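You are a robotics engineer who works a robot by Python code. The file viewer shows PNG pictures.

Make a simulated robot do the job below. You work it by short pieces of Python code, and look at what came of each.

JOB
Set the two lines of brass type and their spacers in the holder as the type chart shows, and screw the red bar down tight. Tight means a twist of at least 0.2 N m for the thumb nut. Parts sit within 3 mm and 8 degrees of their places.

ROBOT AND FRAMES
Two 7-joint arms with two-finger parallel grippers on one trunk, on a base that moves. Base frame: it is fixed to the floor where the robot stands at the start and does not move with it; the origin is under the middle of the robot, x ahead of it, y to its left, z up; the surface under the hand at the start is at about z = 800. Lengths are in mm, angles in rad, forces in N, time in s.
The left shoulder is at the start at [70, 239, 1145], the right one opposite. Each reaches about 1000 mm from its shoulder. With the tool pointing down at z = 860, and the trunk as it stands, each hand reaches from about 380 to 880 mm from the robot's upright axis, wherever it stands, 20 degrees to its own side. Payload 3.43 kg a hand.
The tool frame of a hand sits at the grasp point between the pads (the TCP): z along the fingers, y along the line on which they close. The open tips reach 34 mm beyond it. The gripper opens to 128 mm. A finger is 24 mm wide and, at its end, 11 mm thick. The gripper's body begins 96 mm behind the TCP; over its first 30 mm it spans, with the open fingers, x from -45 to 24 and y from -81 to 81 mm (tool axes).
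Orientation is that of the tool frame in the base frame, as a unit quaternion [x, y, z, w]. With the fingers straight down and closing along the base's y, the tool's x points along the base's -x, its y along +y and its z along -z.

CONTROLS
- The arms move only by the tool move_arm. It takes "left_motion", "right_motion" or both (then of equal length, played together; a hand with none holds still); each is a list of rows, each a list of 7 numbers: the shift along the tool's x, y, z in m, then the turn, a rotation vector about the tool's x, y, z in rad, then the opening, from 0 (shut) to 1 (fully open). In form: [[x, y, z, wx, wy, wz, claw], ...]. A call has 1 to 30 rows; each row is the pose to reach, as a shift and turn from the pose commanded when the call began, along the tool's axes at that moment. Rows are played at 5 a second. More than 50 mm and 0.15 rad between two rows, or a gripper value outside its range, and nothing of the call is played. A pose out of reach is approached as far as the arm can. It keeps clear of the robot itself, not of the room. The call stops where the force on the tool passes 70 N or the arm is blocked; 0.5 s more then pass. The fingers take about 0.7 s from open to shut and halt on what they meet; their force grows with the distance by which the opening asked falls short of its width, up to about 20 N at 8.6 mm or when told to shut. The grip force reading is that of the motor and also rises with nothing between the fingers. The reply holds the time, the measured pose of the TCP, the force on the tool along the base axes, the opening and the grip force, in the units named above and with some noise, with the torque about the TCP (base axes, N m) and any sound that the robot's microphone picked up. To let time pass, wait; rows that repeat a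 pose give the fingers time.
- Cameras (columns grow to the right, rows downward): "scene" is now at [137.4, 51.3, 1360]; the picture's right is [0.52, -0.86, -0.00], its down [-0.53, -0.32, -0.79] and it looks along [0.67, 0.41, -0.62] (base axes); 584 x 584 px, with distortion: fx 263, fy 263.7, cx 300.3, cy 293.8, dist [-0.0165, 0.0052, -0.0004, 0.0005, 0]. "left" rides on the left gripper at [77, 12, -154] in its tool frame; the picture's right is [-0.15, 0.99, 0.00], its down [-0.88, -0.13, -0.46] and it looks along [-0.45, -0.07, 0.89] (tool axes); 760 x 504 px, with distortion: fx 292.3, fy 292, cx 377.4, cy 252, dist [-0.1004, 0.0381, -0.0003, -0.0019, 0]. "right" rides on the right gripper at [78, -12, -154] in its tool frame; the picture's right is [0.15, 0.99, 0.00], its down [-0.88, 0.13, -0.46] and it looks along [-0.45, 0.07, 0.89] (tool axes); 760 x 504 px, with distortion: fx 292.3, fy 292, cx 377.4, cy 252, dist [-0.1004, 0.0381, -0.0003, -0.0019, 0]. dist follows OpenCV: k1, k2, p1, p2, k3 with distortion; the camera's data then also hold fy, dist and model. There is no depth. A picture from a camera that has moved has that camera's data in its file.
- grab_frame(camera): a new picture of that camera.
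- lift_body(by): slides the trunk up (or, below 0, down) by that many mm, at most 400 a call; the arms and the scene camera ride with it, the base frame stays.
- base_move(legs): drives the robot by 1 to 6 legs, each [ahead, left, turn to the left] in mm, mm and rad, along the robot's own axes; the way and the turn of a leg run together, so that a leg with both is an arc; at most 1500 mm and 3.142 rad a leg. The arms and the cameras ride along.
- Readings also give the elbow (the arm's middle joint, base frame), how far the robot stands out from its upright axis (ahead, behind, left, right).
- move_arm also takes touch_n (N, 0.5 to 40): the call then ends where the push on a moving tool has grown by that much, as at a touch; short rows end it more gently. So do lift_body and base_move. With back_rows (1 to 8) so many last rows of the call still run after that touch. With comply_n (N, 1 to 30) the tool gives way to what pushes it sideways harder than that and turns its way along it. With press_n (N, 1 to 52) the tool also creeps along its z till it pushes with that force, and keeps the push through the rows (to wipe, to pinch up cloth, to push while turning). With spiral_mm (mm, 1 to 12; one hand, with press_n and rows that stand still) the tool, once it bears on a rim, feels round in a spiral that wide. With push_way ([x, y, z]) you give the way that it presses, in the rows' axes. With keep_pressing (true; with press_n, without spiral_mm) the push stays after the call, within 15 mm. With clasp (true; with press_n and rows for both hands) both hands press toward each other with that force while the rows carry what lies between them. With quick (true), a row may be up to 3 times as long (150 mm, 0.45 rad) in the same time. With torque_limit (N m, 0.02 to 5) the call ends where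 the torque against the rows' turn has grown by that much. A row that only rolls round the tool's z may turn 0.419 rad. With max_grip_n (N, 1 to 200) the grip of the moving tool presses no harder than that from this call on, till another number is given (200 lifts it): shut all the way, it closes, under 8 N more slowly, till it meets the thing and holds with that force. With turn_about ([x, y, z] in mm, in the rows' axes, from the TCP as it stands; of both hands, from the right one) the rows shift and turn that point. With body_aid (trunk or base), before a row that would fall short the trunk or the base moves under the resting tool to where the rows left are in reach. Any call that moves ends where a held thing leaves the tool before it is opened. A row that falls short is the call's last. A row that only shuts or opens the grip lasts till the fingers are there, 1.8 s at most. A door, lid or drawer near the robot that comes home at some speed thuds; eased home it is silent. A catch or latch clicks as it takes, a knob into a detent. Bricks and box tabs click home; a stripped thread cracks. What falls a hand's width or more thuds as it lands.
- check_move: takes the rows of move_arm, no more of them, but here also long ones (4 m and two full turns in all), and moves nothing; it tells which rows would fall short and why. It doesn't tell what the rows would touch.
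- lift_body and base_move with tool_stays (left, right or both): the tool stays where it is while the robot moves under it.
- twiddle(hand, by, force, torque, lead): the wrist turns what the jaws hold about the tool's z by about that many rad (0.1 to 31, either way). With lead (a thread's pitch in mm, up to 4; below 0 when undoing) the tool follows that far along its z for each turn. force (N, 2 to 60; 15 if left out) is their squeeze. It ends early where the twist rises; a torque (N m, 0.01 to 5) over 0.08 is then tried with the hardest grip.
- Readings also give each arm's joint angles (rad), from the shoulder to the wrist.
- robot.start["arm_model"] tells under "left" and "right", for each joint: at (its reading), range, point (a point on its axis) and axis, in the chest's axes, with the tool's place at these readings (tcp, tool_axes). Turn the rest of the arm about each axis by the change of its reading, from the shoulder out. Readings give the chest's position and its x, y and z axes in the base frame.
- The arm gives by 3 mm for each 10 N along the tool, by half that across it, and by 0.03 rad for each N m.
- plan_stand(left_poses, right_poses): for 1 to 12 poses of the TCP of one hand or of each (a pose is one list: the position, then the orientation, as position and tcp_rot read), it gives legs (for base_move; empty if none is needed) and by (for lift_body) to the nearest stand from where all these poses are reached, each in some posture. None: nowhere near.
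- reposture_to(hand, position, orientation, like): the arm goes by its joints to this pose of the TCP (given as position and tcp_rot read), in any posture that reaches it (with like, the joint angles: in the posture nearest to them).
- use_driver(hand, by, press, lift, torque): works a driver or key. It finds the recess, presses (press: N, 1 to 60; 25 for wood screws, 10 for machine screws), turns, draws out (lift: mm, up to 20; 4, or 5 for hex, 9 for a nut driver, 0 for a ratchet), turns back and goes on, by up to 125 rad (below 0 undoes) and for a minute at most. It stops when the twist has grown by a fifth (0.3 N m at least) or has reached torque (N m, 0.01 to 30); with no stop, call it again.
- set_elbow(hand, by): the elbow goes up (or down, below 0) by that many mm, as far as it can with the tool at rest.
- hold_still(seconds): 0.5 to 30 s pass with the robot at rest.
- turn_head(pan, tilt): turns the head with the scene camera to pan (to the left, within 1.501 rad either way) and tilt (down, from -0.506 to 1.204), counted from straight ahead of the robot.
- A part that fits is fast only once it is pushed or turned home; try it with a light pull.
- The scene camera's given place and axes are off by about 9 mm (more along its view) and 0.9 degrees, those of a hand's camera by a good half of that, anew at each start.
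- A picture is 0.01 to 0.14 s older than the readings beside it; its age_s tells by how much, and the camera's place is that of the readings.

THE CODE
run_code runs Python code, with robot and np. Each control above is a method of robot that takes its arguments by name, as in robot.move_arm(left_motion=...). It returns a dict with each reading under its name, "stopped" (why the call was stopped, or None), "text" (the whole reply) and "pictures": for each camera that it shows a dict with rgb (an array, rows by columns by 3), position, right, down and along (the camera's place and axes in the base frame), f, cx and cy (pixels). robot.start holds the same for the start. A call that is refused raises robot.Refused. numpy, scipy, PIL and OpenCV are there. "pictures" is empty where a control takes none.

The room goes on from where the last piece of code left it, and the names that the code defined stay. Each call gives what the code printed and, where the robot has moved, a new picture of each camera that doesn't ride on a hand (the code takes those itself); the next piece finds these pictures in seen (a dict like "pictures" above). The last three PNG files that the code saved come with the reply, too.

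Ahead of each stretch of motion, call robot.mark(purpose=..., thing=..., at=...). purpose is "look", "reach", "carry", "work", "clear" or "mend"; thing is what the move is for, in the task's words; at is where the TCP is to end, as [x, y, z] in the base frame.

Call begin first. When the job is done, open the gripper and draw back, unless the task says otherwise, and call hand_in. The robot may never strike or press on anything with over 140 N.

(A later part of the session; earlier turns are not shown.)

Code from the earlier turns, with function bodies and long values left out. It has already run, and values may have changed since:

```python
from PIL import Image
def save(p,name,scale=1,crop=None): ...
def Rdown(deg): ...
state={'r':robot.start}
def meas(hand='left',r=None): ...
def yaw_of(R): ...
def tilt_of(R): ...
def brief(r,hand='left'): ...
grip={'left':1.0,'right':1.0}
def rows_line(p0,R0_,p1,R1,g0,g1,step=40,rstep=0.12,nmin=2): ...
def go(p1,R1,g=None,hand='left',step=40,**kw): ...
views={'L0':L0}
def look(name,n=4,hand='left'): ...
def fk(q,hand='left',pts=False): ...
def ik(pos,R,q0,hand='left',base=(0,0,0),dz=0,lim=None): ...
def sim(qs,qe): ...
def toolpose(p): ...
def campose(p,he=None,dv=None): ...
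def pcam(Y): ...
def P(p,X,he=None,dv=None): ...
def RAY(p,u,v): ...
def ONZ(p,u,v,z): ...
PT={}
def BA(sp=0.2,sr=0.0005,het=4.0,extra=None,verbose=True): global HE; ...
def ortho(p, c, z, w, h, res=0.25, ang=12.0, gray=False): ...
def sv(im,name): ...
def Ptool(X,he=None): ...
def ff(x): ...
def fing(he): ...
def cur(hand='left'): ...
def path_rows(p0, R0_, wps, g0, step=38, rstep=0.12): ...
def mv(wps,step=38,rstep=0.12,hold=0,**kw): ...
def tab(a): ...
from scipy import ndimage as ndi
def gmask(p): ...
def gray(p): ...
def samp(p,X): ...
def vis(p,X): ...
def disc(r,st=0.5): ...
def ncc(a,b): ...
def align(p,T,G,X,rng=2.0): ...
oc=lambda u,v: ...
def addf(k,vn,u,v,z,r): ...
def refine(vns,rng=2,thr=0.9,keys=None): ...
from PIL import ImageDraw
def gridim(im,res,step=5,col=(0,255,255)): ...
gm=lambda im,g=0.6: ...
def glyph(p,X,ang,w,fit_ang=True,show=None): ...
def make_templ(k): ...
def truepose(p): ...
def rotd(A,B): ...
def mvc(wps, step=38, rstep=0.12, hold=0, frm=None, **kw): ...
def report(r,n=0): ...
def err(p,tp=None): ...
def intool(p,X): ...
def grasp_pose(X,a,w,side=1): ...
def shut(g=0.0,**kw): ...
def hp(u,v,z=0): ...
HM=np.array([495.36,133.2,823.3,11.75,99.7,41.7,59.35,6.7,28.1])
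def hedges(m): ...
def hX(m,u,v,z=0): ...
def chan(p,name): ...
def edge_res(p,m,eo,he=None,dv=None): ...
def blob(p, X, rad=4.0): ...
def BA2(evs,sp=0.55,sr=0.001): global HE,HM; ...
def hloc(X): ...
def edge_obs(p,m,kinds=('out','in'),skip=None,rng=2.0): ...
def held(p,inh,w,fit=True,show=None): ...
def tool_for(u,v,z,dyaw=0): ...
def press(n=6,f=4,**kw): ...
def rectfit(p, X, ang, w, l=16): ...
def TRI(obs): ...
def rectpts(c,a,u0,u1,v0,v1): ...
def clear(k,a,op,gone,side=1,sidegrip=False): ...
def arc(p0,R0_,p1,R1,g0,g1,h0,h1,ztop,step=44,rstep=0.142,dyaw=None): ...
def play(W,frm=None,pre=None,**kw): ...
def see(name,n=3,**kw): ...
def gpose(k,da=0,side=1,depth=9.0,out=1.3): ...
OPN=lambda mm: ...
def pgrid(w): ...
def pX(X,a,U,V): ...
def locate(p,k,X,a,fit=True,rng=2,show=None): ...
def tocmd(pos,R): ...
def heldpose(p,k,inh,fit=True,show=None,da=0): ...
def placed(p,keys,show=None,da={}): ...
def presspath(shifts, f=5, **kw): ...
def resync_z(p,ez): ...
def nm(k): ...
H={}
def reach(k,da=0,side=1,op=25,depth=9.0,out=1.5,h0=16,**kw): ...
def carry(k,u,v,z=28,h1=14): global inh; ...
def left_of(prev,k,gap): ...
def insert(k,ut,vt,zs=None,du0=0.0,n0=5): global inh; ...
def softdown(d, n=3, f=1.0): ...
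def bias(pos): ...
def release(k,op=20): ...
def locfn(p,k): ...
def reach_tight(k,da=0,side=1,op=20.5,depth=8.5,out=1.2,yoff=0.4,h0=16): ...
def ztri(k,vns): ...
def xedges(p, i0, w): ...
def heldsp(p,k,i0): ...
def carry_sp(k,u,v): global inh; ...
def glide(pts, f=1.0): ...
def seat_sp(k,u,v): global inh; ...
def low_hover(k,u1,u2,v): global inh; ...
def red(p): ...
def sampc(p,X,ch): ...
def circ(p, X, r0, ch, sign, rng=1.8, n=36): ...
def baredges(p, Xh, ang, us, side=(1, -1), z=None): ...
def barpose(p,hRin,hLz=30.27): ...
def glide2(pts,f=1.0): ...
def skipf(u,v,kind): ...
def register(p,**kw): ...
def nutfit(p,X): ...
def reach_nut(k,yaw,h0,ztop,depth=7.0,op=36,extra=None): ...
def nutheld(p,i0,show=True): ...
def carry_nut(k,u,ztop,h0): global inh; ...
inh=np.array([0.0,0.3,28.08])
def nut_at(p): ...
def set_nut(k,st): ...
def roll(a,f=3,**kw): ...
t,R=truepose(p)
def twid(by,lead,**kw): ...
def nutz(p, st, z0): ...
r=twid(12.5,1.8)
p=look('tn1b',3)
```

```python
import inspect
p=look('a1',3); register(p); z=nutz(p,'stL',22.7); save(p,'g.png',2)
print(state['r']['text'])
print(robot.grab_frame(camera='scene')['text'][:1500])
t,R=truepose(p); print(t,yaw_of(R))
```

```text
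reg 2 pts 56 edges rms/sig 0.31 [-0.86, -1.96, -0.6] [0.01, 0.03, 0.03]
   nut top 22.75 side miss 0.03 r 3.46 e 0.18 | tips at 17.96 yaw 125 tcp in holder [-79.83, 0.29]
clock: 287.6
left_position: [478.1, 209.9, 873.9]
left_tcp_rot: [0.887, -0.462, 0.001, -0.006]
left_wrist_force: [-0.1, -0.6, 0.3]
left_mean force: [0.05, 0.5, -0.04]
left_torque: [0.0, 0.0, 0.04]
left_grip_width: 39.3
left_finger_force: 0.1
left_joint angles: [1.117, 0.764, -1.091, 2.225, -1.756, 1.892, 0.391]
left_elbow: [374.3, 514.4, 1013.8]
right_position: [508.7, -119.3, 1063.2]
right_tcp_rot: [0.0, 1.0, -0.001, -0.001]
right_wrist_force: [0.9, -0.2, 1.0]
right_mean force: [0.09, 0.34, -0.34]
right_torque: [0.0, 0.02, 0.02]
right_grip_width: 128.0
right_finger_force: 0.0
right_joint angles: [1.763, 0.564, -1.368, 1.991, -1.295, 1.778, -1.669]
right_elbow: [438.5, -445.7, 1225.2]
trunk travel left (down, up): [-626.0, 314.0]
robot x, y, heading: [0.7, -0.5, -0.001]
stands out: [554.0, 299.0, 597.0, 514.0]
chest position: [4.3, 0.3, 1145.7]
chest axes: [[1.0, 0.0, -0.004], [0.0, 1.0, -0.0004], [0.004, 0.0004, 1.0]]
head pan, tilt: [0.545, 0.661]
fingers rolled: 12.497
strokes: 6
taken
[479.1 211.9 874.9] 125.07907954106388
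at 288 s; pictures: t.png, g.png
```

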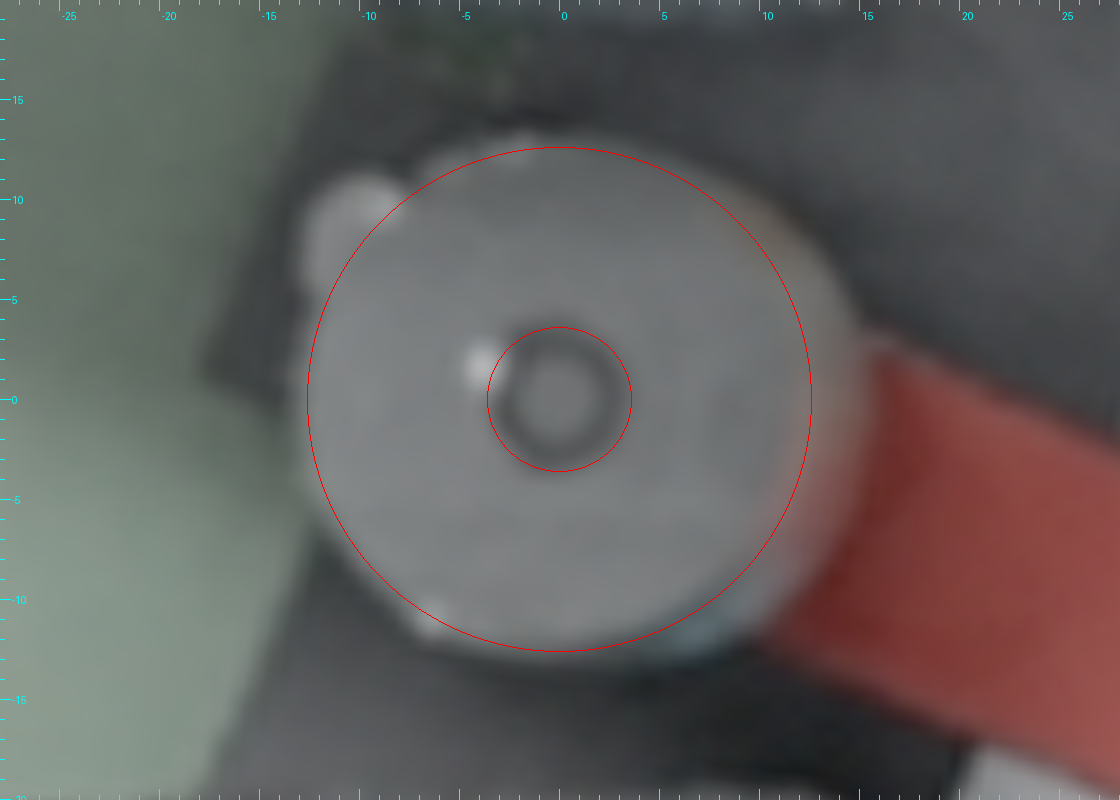

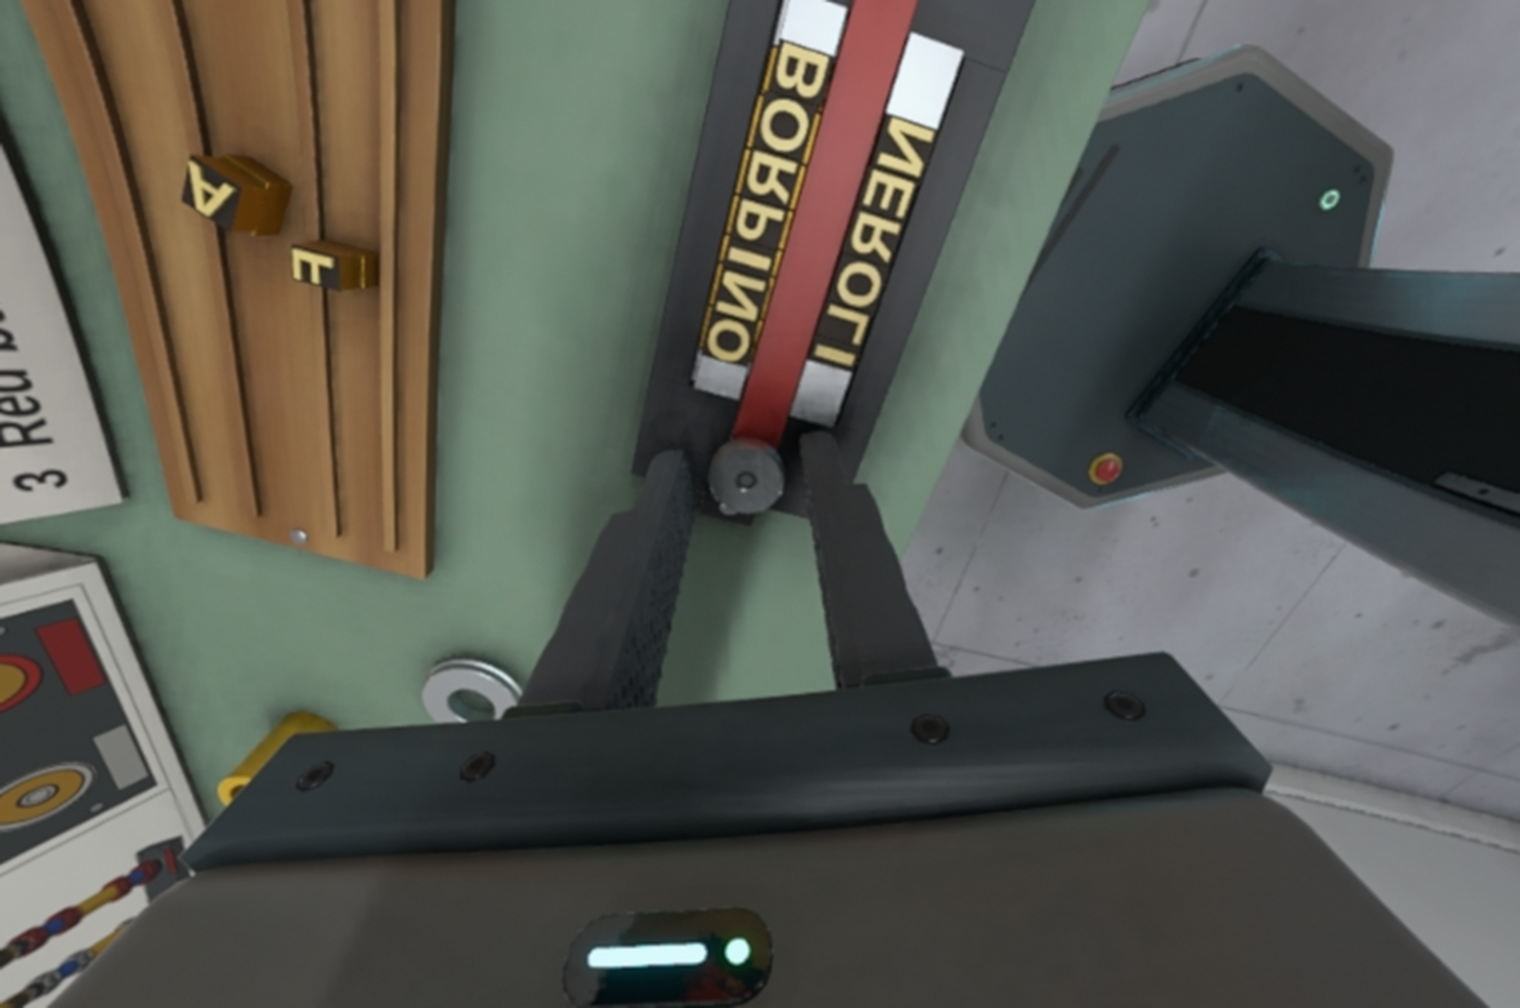

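```python
for k in list(views)[-9:]:
    try:
        t,R=truepose(views[k]); print(k,np.round(hloc(t),2).tolist(),'tips %.2f'%(t[2]-34-HM[2]),'yaw %.0f'%yaw_of(R))
    except Exception as e: print(k,e)
print(inh,H.keys())
placed(p,['O1','N1','I2','L'])
im=ortho(p,hX(HM,-50,0,9.5),HM[2]+9.5,120,80,0.1,HM[3]); Image.fromarray(gridim(gm(im),0.1)).save('t.png')
```

```text
hn1 [-123.38, 77.71, 26.44] tips -7.56 yaw 102
gn1 [-122.25, 77.19, 15.96] tips -18.04 yaw 102
cn1 [-122.27, 77.3, 15.66] tips -18.34 yaw 102
pn1 [-81.62, -1.9, 65.98] tips 31.98 yaw 102
ln1 [-80.12, 0.38, 64.16] tips 30.16 yaw 102
qn1 [-80.22, 0.45, 54.64] tips 20.64 yaw 102
tn1 [-80.24, -0.29, 53.73] tips 19.73 yaw -59
tn1b [-79.65, 0.34, 51.97] tips 17.97 yaw 125
a1 [-79.65, 0.34, 51.96] tips 17.96 yaw 125
[ 0.   0.3 28.1] dict_keys(['inh', 'k', 'at', 'ez'])
   set O1 [-37.84, 17.78] yaw 0.8 ncc 0.96
   set N1 [-23.21, 17.66] yaw 0.0 ncc 0.99
   set I2 [-32.74, -17.08] yaw -0.3 ncc 0.99
   set L [-22.53, -17.14] yaw -0.6 ncc 0.99
at 288 s; pictures: t.png
```

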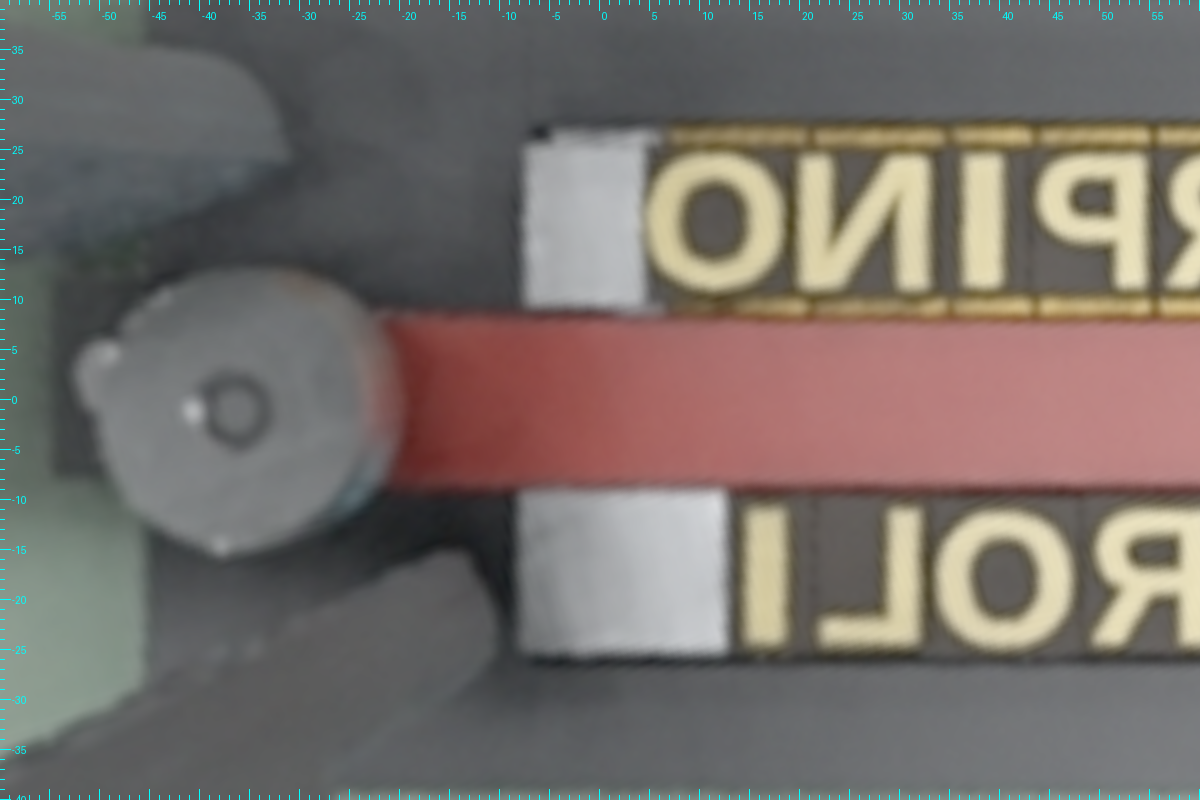

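```python
robot.mark(purpose='work',thing='left thumb nut',at=[478,210,870])
r=twid(16.0,1.9)
p=look('a2',3); register(p); z=nutz(p,'stL',19.3); save(p,'g.png',2)
```

```text
t 338.3 n 0 pos [478.5, 209.7, 872.7] F [-0.2, 0.2, 0.4] T [-0.01, 0.0, -0.02] w 39.6 gf 0.0 stop it turns too hard, or the strokes slip, at about 0.31 N m
   >> fingers rolled: 10.961
   >> strokes: 7
   >> stopped: it turns too hard, or the strokes slip, at about 0.31 N m
   j [1.035, 0.735, -0.988, 2.229, -1.791, 1.962, 0.892]
   reg 3 pts 33 edges rms/sig 0.52 [-0.19, -1.95, -0.75] [0.04, 0.02, -0.01]
   nut top 21.80 side miss 0.07 r 4.00 e 0.13 | tips at 15.72 yaw 155 tcp in holder [-79.83, 0.6]
at 338 s; pictures: scene, t.png, g.png
```

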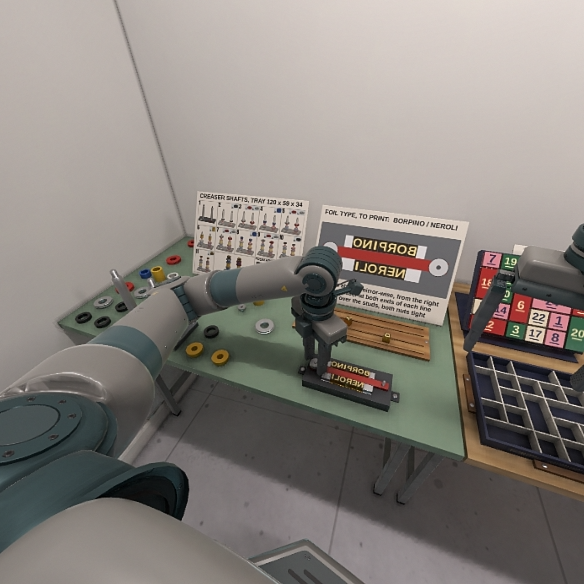

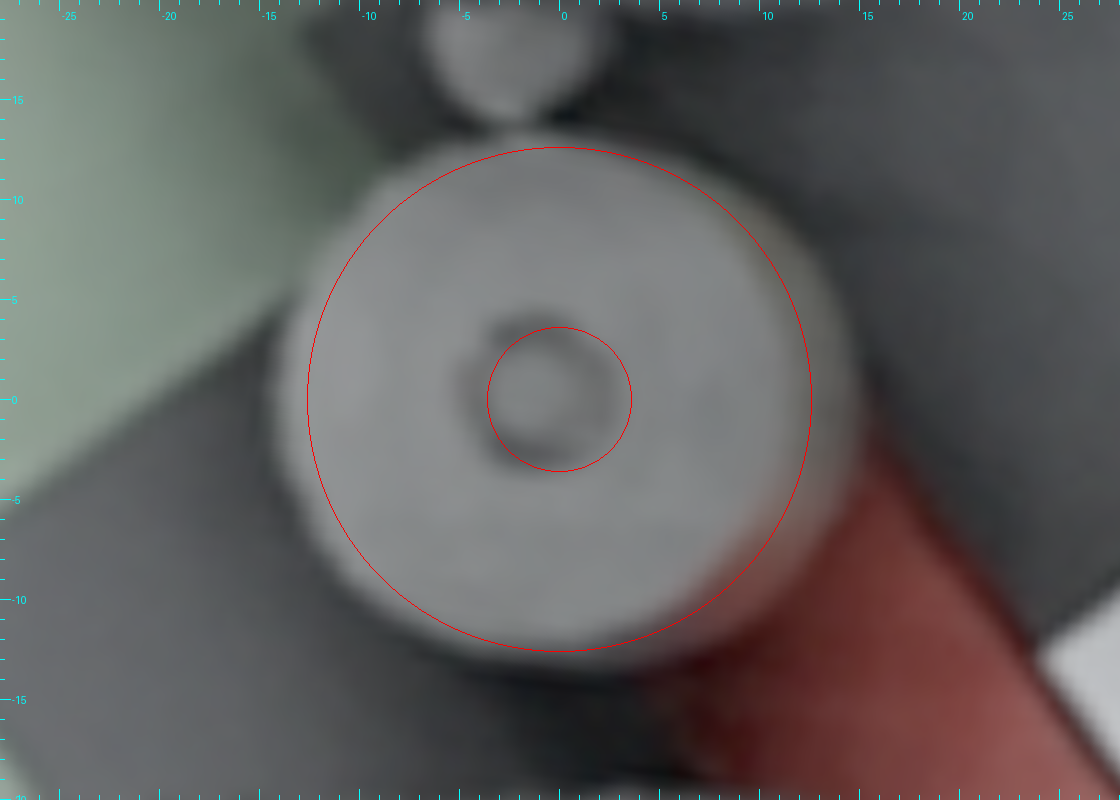

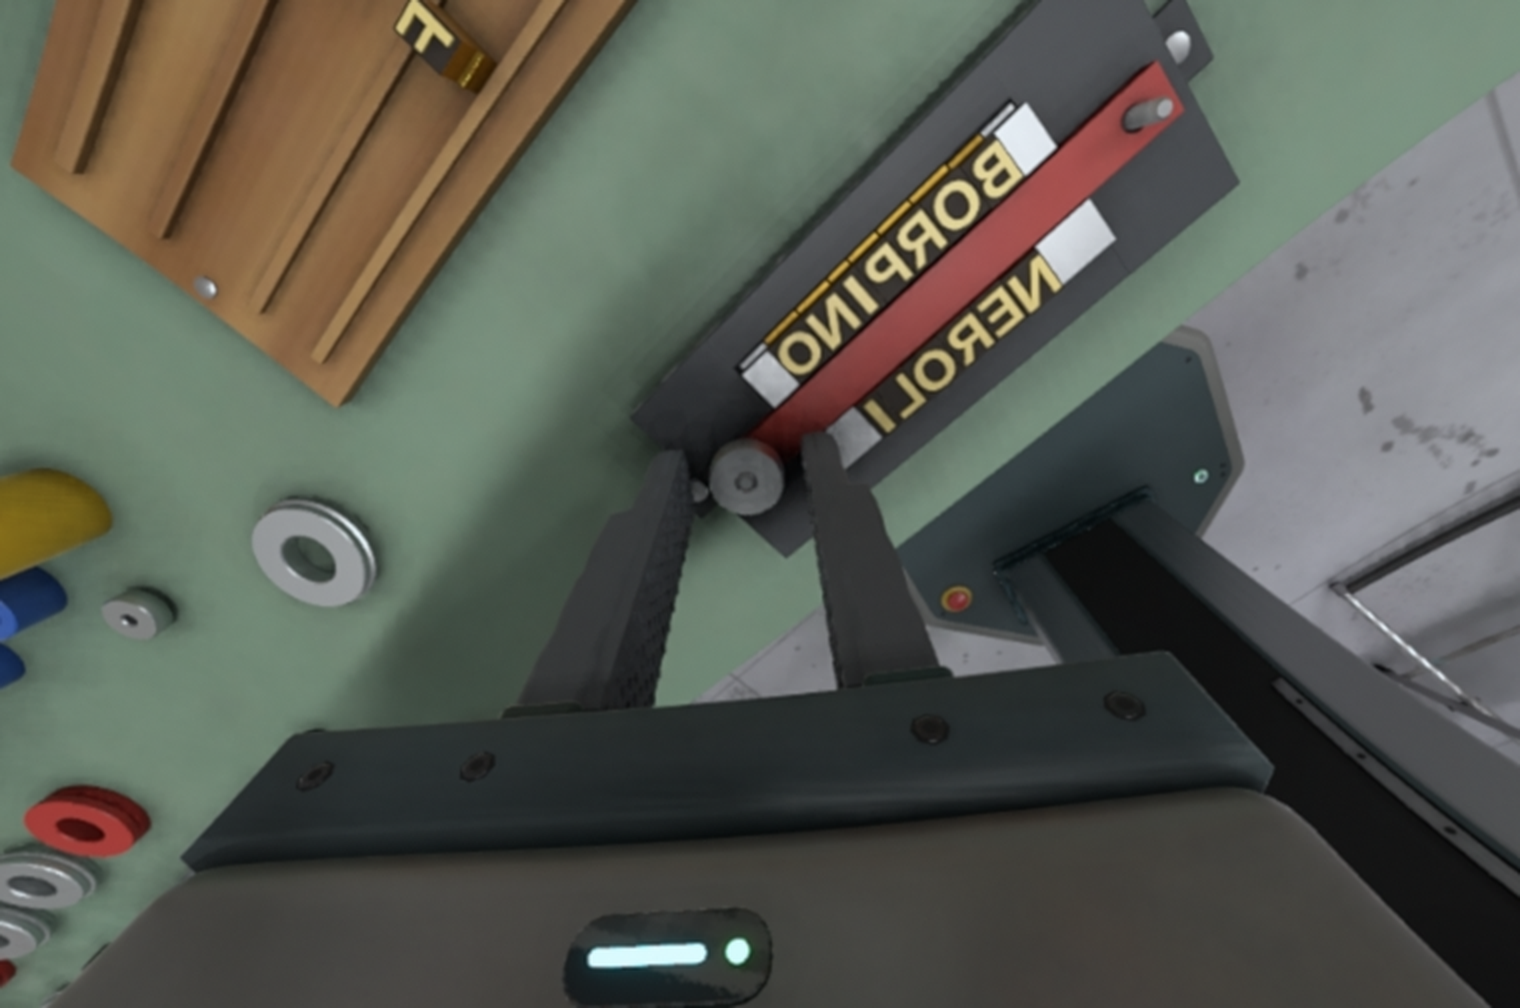

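```python
p=views['a2']
o,Rc=campose(p); print('cam',np.round(hloc(o),1))
save(p,'g.png',10,(330,190,430,280))
save(p,'h.png',10,(530,10,630,100))
def rimz(p,st,zs,r0=12.5,ang=(100,260)):
    S=PT[st]; o,_=campose(p); a0=np.arctan2(*(o-S)[1::-1]); ch=chan(p,'lum'); out=[]
    th=a0+np.radians(np.arange(ang[0],ang[1]+1,4)); N=np.c_[np.cos(th),np.sin(th),0*th]; ds=np.arange(-3,3,0.05)
    for z in zs:
        X=np.array([S[0],S[1],HM[2]+z]); pr=sampc(p,X+N[:,None,:]*(r0+ds)[None,:,None],ch); g=np.abs(ndi.gaussian_filter1d(pr,4,axis=1,order=1,mode='nearest')); e=ds[g.argmax(1)]+r0
        print(z,np.round(e[::4],2).tolist())
for k in ['a1','a2']:
    print(k); rimz(views[k],'stL',[20,21,22,23])
im=ortho(p,hX(HM,0,0,8),HM[2]+8,210,80,0.14,HM[3]); Image.fromarray(gridim(gm(im),0.14)).save('t.png')
```

```text
cam [-17.3  53.7 204.9]
a1
Traceback (most recent call last):
  File "code83", line 12, in <module>
    print(k); rimz(views[k],'stL',[20,21,22,23])
              ~~~~^^^^^^^^^^^^^^^^^^^^^^^^^^^^^^
  File "code83", line 6, in rimz
    S=PT[st]; o,_=campose(p); a0=np.arctan2(*(o-S)[1::-1]); ch=chan(p,'lum'); out=[]
                  ~~~~~~~^^^
  File "code11", line 10, in campose
    t,R=toolpose(p)
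        ~~~~~~~~^^^
  File "code11", line 5, in toolpose
    R=Rc(p)@M_R.T; return np.array(p['position'])-R@M_t,R
      ~~^^^
TypeError: 'numpy.ndarray' object is not callable
at 338 s; pictures: g.png, h.png
```

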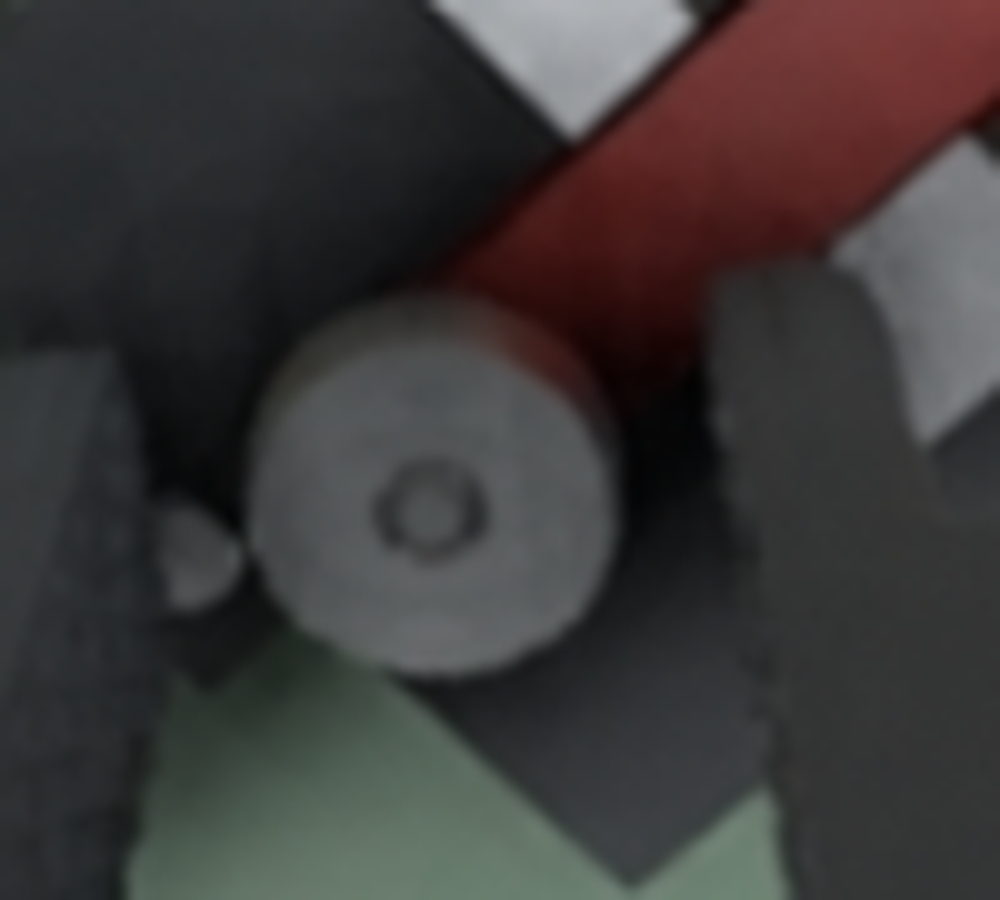

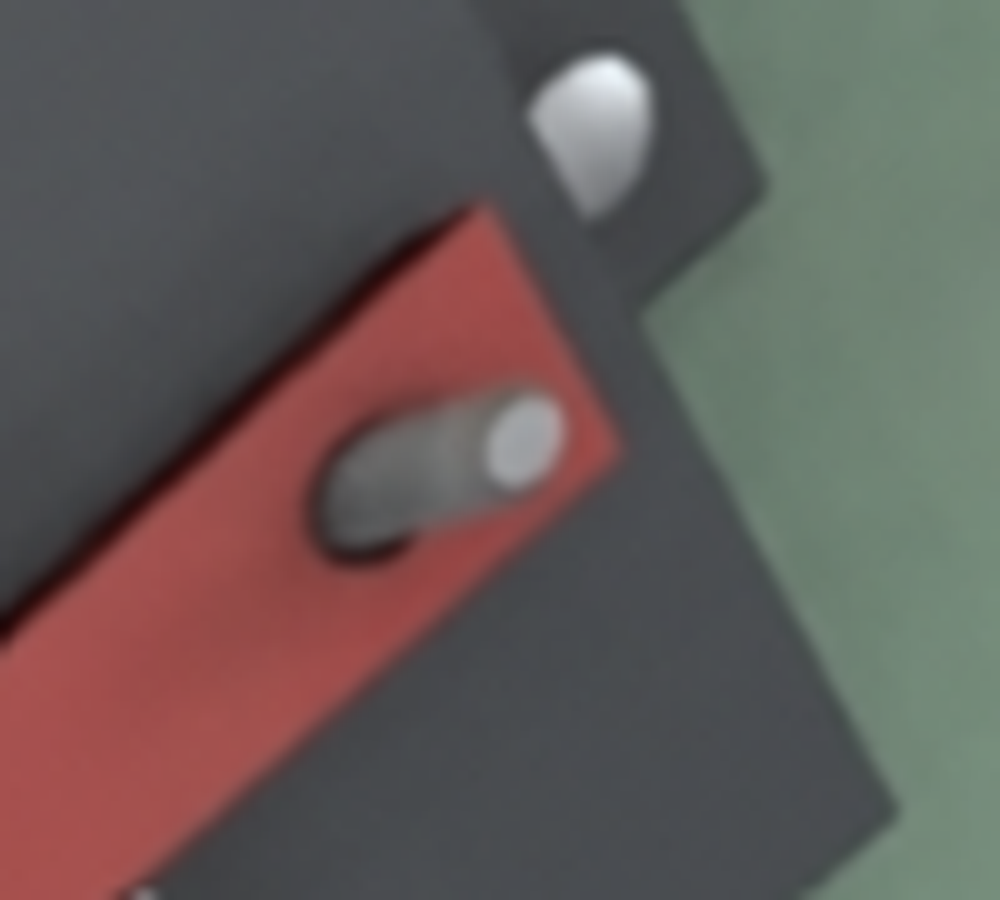

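```python
def Rc(p):
    M=np.array([p['right'],p['down'],p['along']],float).T
    U,_,Vt=np.linalg.svd(M); return U@Vt
def rimz(p,st,zs,r0=12.5,ang=(90,270)):
    S=PT[st]; o,_=campose(p); a0=np.arctan2(*(o-S)[1::-1]); ch=chan(p,'lum'); out=[]
    th=a0+np.radians(np.arange(ang[0],ang[1]+1,5)); N=np.c_[np.cos(th),np.sin(th),0*th]; ds=np.arange(-2.5,2.5,0.05)
    for z in zs:
        X=np.array([S[0],S[1],HM[2]+z]); pr=sampc(p,X+N[:,None,:]*(r0+ds)[None,:,None],ch); g=np.abs(ndi.gaussian_filter1d(pr,4,axis=1,order=1,mode='nearest')); e=ds[g.argmax(1)]+r0
        print(z,np.round(e[::3],2).tolist())
for k in ['a1','a2']:
    print(k); rimz(views[k],'stL',[20,21,22,23])
p=views['a2']
im=ortho(p,hX(HM,0,0,8),HM[2]+8,210,80,0.14,HM[3]); Image.fromarray(gridim(gm(im),0.14)).save('t.png')
im=ortho(p,hX(HM,80.2,0,8),HM[2]+8,50,40,0.05,HM[3]); Image.fromarray(gridim(gm(im),0.05)).save('g.png')
im=ortho(p,hX(HM,-80.2,0,8),HM[2]+8,50,40,0.05,HM[3]); Image.fromarray(gridim(gm(im),0.05)).save('h.png')
print([ (k,np.round(hloc(campose(views[k])[0]),0).tolist()) for k in list(views)[-16:] if 'dv' in views[k]])
```

```text
a1
20 [13.2, 13.55, 14.05, 14.55, 13.6, 14.35, 14.4, 14.4, 14.45, 14.1, 13.9, 13.45, 13.0]
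21 [13.4, 13.35, 13.8, 14.2, 13.2, 14.75, 13.9, 13.9, 14.05, 13.7, 13.55, 13.35, 13.0]
22 [13.35, 13.15, 13.5, 13.75, 12.8, 14.6, 13.35, 13.4, 13.6, 13.3, 13.25, 13.3, 12.95]
23 [13.25, 13.05, 13.1, 13.05, 14.7, 14.25, 12.8, 12.9, 13.15, 12.9, 12.95, 13.25, 12.9]
a2
20 [12.75, 13.1, 13.2, 13.5, 13.35, 13.45, 13.6, 13.6, 13.6, 13.6, 13.4, 13.1, 12.8]
21 [12.7, 12.9, 13.0, 13.15, 12.85, 12.9, 13.1, 13.05, 13.1, 13.25, 13.15, 12.9, 12.8]
22 [12.6, 12.75, 12.8, 12.8, 12.4, 12.35, 12.6, 12.55, 12.65, 12.8, 12.85, 12.75, 12.8]
23 [12.55, 12.55, 12.55, 12.45, 11.95, 11.8, 12.05, 12.1, 12.2, 12.35, 12.6, 12.55, 12.7]
[('gbar2', [88.0, 78.0, 168.0]), ('cbar', [88.0, 77.0, 168.0]), ('pbar', [81.0, -15.0, 219.0]), ('lbar', [81.0, -17.0, 217.0]), ('qbar', [81.0, -16.0, 203.0]), ('rbar', [82.0, -17.0, 202.0]), ('hn1', [-42.0, 61.0, 181.0]), ('gn1', [-41.0, 60.0, 171.0]), ('cn1', [-41.0, 60.0, 170.0]), ('pn1', [-0.0, -19.0, 221.0]), ('ln1', [1.0, -16.0, 219.0]), ('qn1', [2.0, -16.0, 209.0]), ('tn1', [-163.0, -12.0, 208.0]), ('tn1b', [3.0, 16.0, 206.0]), ('a1', [3.0, 16.0, 206.0]), ('a2', [-17.0, 54.0, 205.0])]
at 338 s; pictures: t.png, g.png, h.png
```

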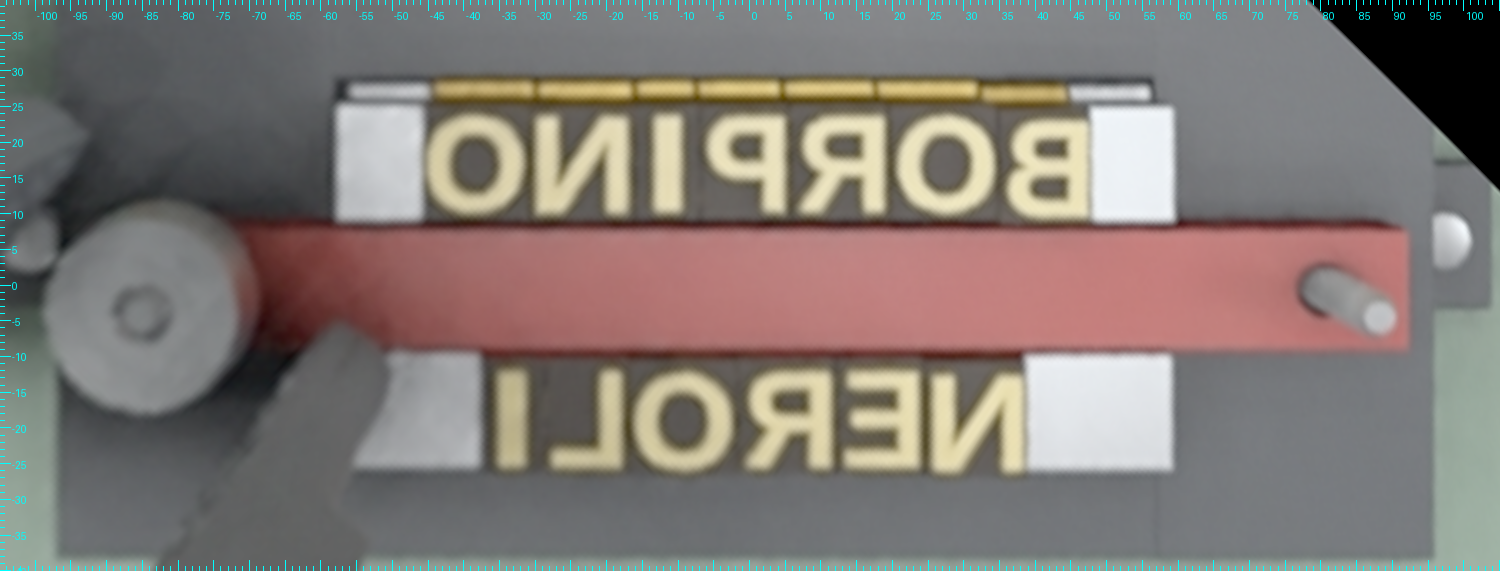

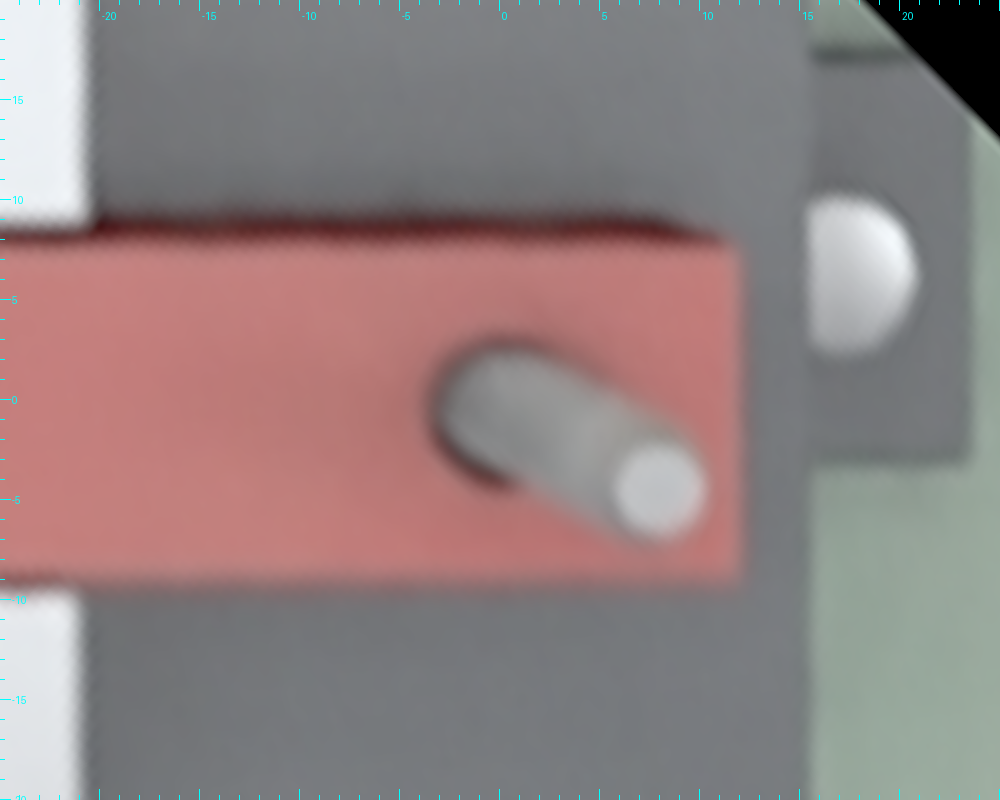

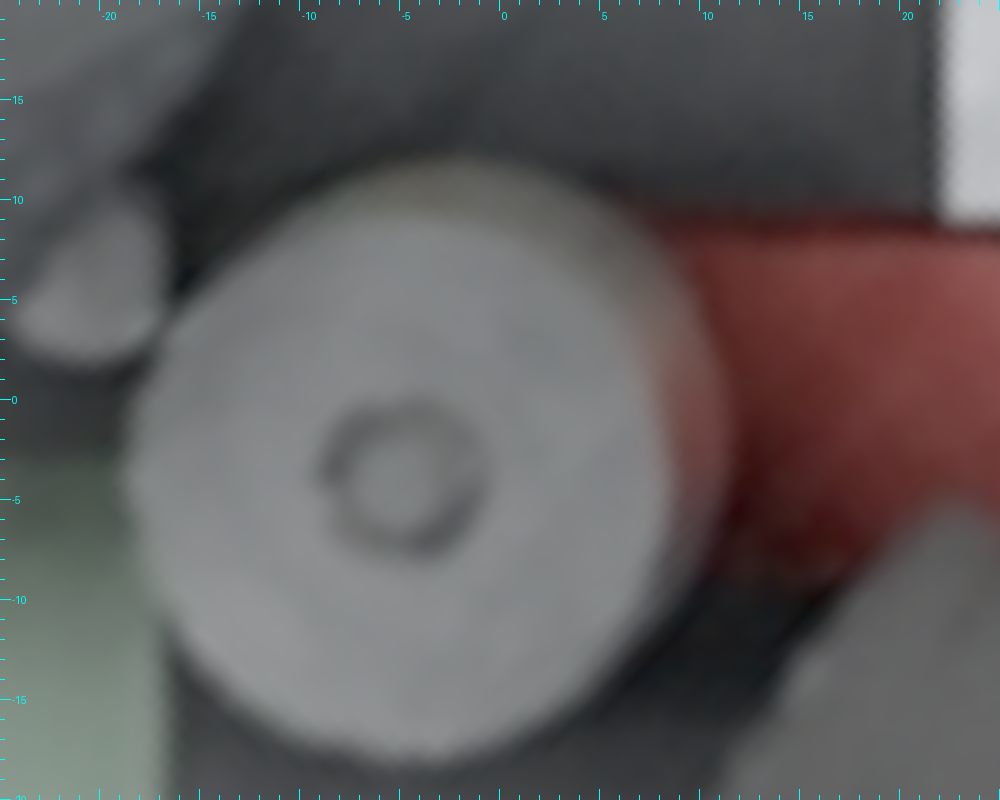

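```python
print({k:np.round(v,2).tolist() for k,v in PT.items()})
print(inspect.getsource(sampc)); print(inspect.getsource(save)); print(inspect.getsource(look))
p=look('a3',8); register(p)
save(p,'g.png',18,(45,283,95,328))
print(list(views))
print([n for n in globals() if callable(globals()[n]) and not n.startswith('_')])
```

```text
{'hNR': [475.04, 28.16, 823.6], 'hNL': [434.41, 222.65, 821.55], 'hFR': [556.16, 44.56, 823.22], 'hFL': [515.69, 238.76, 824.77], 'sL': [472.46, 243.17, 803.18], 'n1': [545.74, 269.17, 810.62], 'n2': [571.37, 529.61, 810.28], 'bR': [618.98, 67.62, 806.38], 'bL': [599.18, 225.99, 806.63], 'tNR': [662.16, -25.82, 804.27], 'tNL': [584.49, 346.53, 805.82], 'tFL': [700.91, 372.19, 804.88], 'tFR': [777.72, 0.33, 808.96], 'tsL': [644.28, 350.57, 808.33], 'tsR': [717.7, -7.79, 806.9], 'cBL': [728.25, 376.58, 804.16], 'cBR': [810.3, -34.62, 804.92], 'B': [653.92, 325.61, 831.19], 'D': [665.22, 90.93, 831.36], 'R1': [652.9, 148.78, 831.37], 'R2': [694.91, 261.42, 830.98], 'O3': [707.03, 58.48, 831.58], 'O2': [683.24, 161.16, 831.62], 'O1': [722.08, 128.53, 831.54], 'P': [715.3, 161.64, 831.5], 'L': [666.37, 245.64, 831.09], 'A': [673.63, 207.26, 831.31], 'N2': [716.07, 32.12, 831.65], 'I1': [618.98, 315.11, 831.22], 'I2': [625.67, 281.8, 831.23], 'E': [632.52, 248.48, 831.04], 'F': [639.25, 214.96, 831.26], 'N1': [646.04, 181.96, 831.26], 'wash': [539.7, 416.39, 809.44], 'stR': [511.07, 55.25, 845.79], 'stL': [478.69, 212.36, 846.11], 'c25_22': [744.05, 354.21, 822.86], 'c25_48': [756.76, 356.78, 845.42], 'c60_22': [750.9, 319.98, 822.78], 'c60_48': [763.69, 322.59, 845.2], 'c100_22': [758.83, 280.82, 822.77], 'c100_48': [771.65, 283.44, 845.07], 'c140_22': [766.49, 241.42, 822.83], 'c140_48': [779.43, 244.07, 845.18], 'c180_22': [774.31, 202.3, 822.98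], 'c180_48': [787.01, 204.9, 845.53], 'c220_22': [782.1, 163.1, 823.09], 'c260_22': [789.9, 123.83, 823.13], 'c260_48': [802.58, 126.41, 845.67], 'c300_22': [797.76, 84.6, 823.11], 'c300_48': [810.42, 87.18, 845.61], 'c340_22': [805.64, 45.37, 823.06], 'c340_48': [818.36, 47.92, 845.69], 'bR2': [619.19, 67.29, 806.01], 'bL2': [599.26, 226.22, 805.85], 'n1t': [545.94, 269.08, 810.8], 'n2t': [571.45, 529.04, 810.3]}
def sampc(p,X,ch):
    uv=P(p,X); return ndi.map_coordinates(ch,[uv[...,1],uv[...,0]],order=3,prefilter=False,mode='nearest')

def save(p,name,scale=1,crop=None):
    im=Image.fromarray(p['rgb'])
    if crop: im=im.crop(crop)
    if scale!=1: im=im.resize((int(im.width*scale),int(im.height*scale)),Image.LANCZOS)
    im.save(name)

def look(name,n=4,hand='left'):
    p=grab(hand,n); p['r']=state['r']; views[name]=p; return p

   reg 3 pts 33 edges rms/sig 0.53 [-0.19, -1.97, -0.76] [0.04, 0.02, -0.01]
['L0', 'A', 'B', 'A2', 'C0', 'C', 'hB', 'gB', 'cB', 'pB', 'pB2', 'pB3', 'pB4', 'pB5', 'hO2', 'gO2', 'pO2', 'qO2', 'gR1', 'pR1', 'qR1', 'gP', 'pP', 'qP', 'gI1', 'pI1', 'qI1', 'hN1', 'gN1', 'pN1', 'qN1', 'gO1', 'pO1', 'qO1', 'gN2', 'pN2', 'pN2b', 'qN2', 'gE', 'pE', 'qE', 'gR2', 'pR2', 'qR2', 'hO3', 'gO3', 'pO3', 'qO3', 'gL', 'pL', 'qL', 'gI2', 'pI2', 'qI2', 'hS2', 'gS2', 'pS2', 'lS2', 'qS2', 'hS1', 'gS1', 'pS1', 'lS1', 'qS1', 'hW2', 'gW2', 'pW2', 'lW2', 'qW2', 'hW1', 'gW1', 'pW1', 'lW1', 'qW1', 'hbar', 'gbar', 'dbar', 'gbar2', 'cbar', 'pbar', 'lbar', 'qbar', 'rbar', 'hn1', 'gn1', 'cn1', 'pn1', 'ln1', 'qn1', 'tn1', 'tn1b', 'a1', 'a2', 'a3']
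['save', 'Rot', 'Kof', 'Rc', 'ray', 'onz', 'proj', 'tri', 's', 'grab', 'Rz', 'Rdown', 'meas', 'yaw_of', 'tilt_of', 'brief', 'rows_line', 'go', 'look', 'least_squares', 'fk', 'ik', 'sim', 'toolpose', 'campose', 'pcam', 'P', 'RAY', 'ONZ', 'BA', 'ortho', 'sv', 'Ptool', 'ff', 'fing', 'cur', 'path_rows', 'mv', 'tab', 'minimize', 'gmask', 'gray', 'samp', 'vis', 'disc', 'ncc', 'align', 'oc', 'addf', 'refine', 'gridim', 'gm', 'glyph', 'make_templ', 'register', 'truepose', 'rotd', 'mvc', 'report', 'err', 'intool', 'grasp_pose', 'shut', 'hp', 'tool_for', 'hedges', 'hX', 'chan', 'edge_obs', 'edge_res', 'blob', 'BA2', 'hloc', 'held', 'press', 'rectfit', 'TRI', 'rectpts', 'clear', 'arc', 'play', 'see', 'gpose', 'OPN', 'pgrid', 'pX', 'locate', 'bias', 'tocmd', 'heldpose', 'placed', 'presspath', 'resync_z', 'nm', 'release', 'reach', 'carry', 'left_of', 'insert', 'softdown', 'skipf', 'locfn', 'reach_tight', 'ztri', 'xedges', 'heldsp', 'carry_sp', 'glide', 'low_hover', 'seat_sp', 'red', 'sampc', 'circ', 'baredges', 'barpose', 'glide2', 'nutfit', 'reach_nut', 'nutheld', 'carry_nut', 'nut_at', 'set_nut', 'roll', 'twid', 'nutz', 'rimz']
at 338 s; pictures: g.png
```

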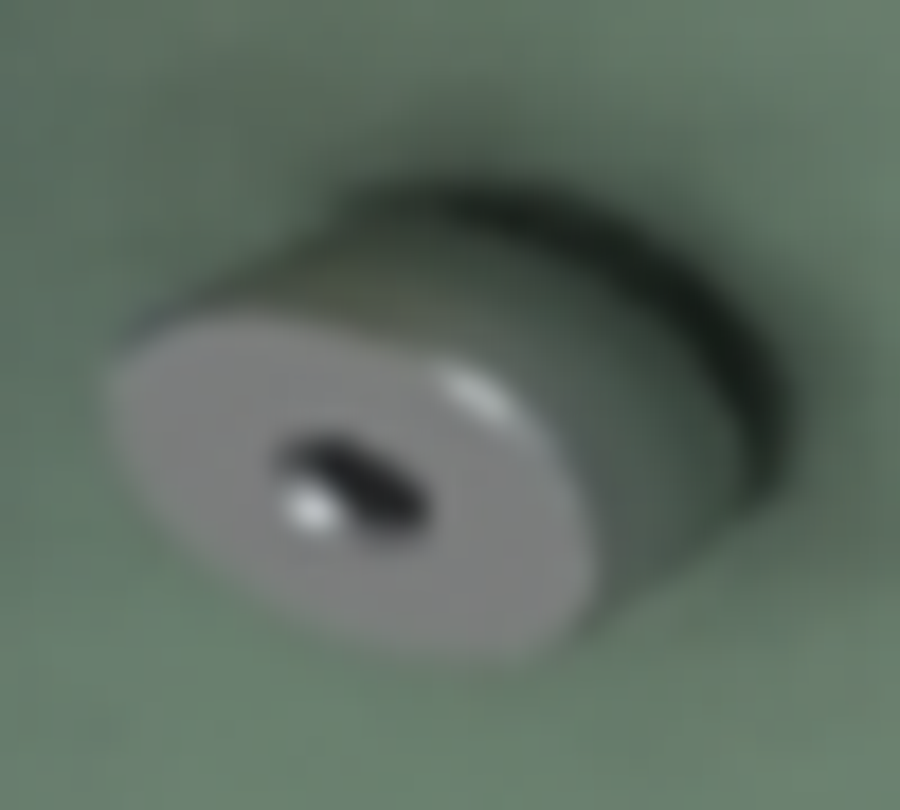

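```python
def overlay(p,curves,crop,sc,name):
    im=Image.fromarray(gm(p['rgb'][crop[1]:crop[3],crop[0]:crop[2]]) if False else p['rgb'][crop[1]:crop[3],crop[0]:crop[2]]).resize(((crop[2]-crop[0])*sc,(crop[3]-crop[1])*sc),Image.BICUBIC)
    im=Image.fromarray((255*(np.array(im)/255.)**0.6).astype(np.uint8)); d=ImageDraw.Draw(im)
    for X,col in curves:
        uv=(P(p,X)-crop[:2]+0.5)*sc
        for q in uv: d.ellipse([q[0]-1,q[1]-1,q[0]+1,q[1]+1],fill=col)
    im.save(name)
def ring(C,r,z): 
    th=np.linspace(0,2*np.pi,90); return np.c_[C[0]+r*np.cos(th),C[1]+r*np.sin(th),0*th+z]
C=PT['n2t']; p=views['a3']
overlay(p,[(ring(C,12.5,C[2]),(255,0,0)),(ring(C,12.5,C[2]-10),(255,255,0)),(ring(C,12.5,C[2]-14),(0,255,255))],np.array((45,283,95,328)),18,'g.png')
# nut 1 while it lay on the table, from several earlier places
C=PT['n1t']; L=[]
for k in list(views)[:-12]:
    q=views[k]
    if 'dv' not in q: continue
    o,_=campose(q); uv=P(q,C[None])[0]; d=o-C; el=np.degrees(np.arctan2(d[2],np.hypot(*d[:2])))
    if 30<uv[0]<730 and 30<uv[1]<330 and vis(q,C[None]): L.append((round(el),round(np.linalg.norm(d)),k,uv.round().tolist()))
print(sorted(L))
```

```text
[(39, 336, 'hO3', [721.0, 172.0]), (44, 289, 'gO2', [165.0, 260.0]), (46, 278, 'gN1', [479.0, 322.0]), (46, 283, 'qI2', [283.0, 321.0]), (46, 303, 'hO2', [176.0, 251.0]), (47, 278, 'qW1', [280.0, 315.0]), (48, 288, 'hN1', [474.0, 313.0]), (49, 287, 'lW1', [284.0, 305.0]), (49, 294, 'pI2', [285.0, 308.0]), (50, 265, 'gR2', [562.0, 244.0]), (51, 265, 'qN2', [132.0, 130.0]), (51, 299, 'pW1', [288.0, 295.0]), (52, 257, 'gL', [222.0, 244.0]), (53, 277, 'pN2', [152.0, 129.0]), (53, 277, 'pN2b', [152.0, 129.0]), (57, 238, 'gE', [482.0, 253.0]), (62, 225, 'cB', [534.0, 143.0]), (62, 225, 'gB', [534.0, 144.0]), (64, 224, 'gI2',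 [482.0, 210.0]), (65, 256, 'hB', [516.0, 150.0]), (65, 289, 'B', [481.0, 198.0]), (70, 215, 'gI1', [480.0, 159.0]), (72, 374, 'A', [319.0, 185.0]), (77, 376, 'A2', [382.0, 181.0]), (82, 368, 'C0', [410.0, 146.0])]
at 338 s; pictures: g.png
```

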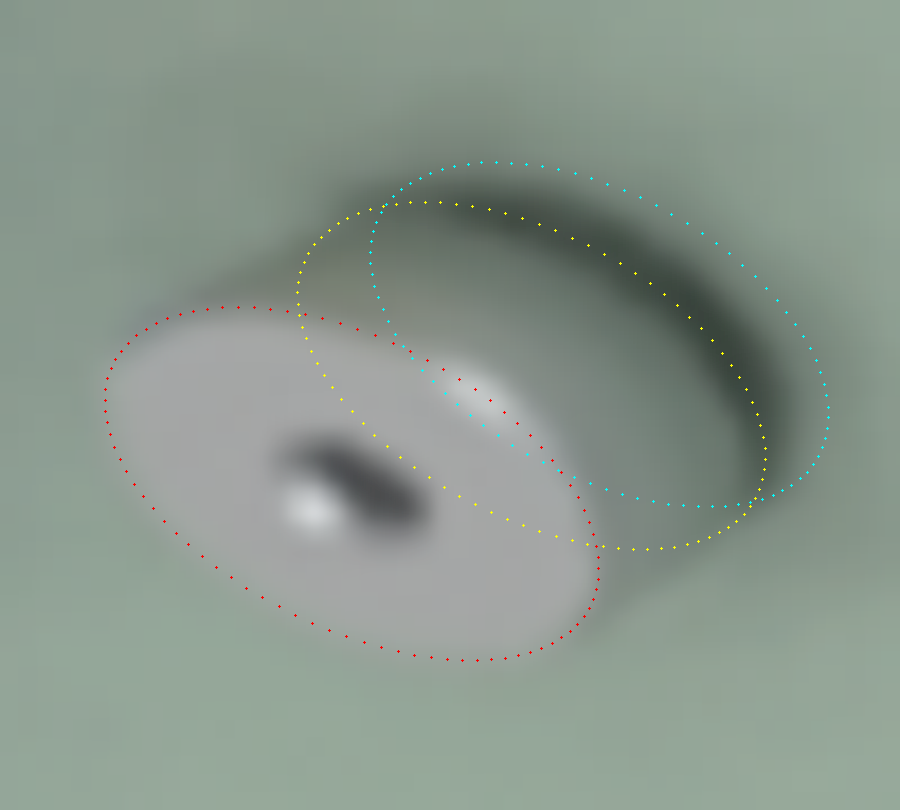

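```python
def wall(p,A,B,z0,z1,res=0.05):
    # picture of the upright plane through A-B
    A=np.array(A[:2]);B=np.array(B[:2]); n=int(np.linalg.norm(B-A)/res); s_=np.linspace(0,1,n); zs=np.arange(z1,z0,-res)
    X=np.zeros((len(zs),n,3)); X[...,:2]=(A+(B-A)*s_[:,None])[None]; X[...,2]=zs[:,None]
    return np.stack([sampc(p,X,p['rgb'][...,c].astype(float)) for c in range(3)],-1),zs
C=PT['n1t']; ims=[]
for k,Cc in [('hO3',C),('gO2',C),('gN1',C),('qI2',C),('qW1',C),('gR2',C),('a3',PT['n2t'])]:
    q=views[k]; o,_=campose(q); d=(o-Cc)[:2]; d/=np.linalg.norm(d); n_=np.array([-d[1],d[0]]); F=Cc[:2]+d*12.5
    im,zs=wall(q,F-n_*4,F+n_*4,790,816,0.04); ims.append(im)
I=np.concatenate(ims,1); I=(255*np.clip(I/I.max(),0,1)**0.7).astype(np.uint8); I=Image.fromarray(I); d=ImageDraw.Draw(I)
for z in range(792,816,2): y=(816-z)/0.04; d.line([0,y,12,y],fill=(255,0,0)); d.text((14,y-5),str(z),fill=(255,255,0)); d.line([I.width-12,y,I.width,y],fill=(255,0,0))
I.save('g.png')
# table's front edge and the holder's foot
```

```text
at 338 s; pictures: g.png
```

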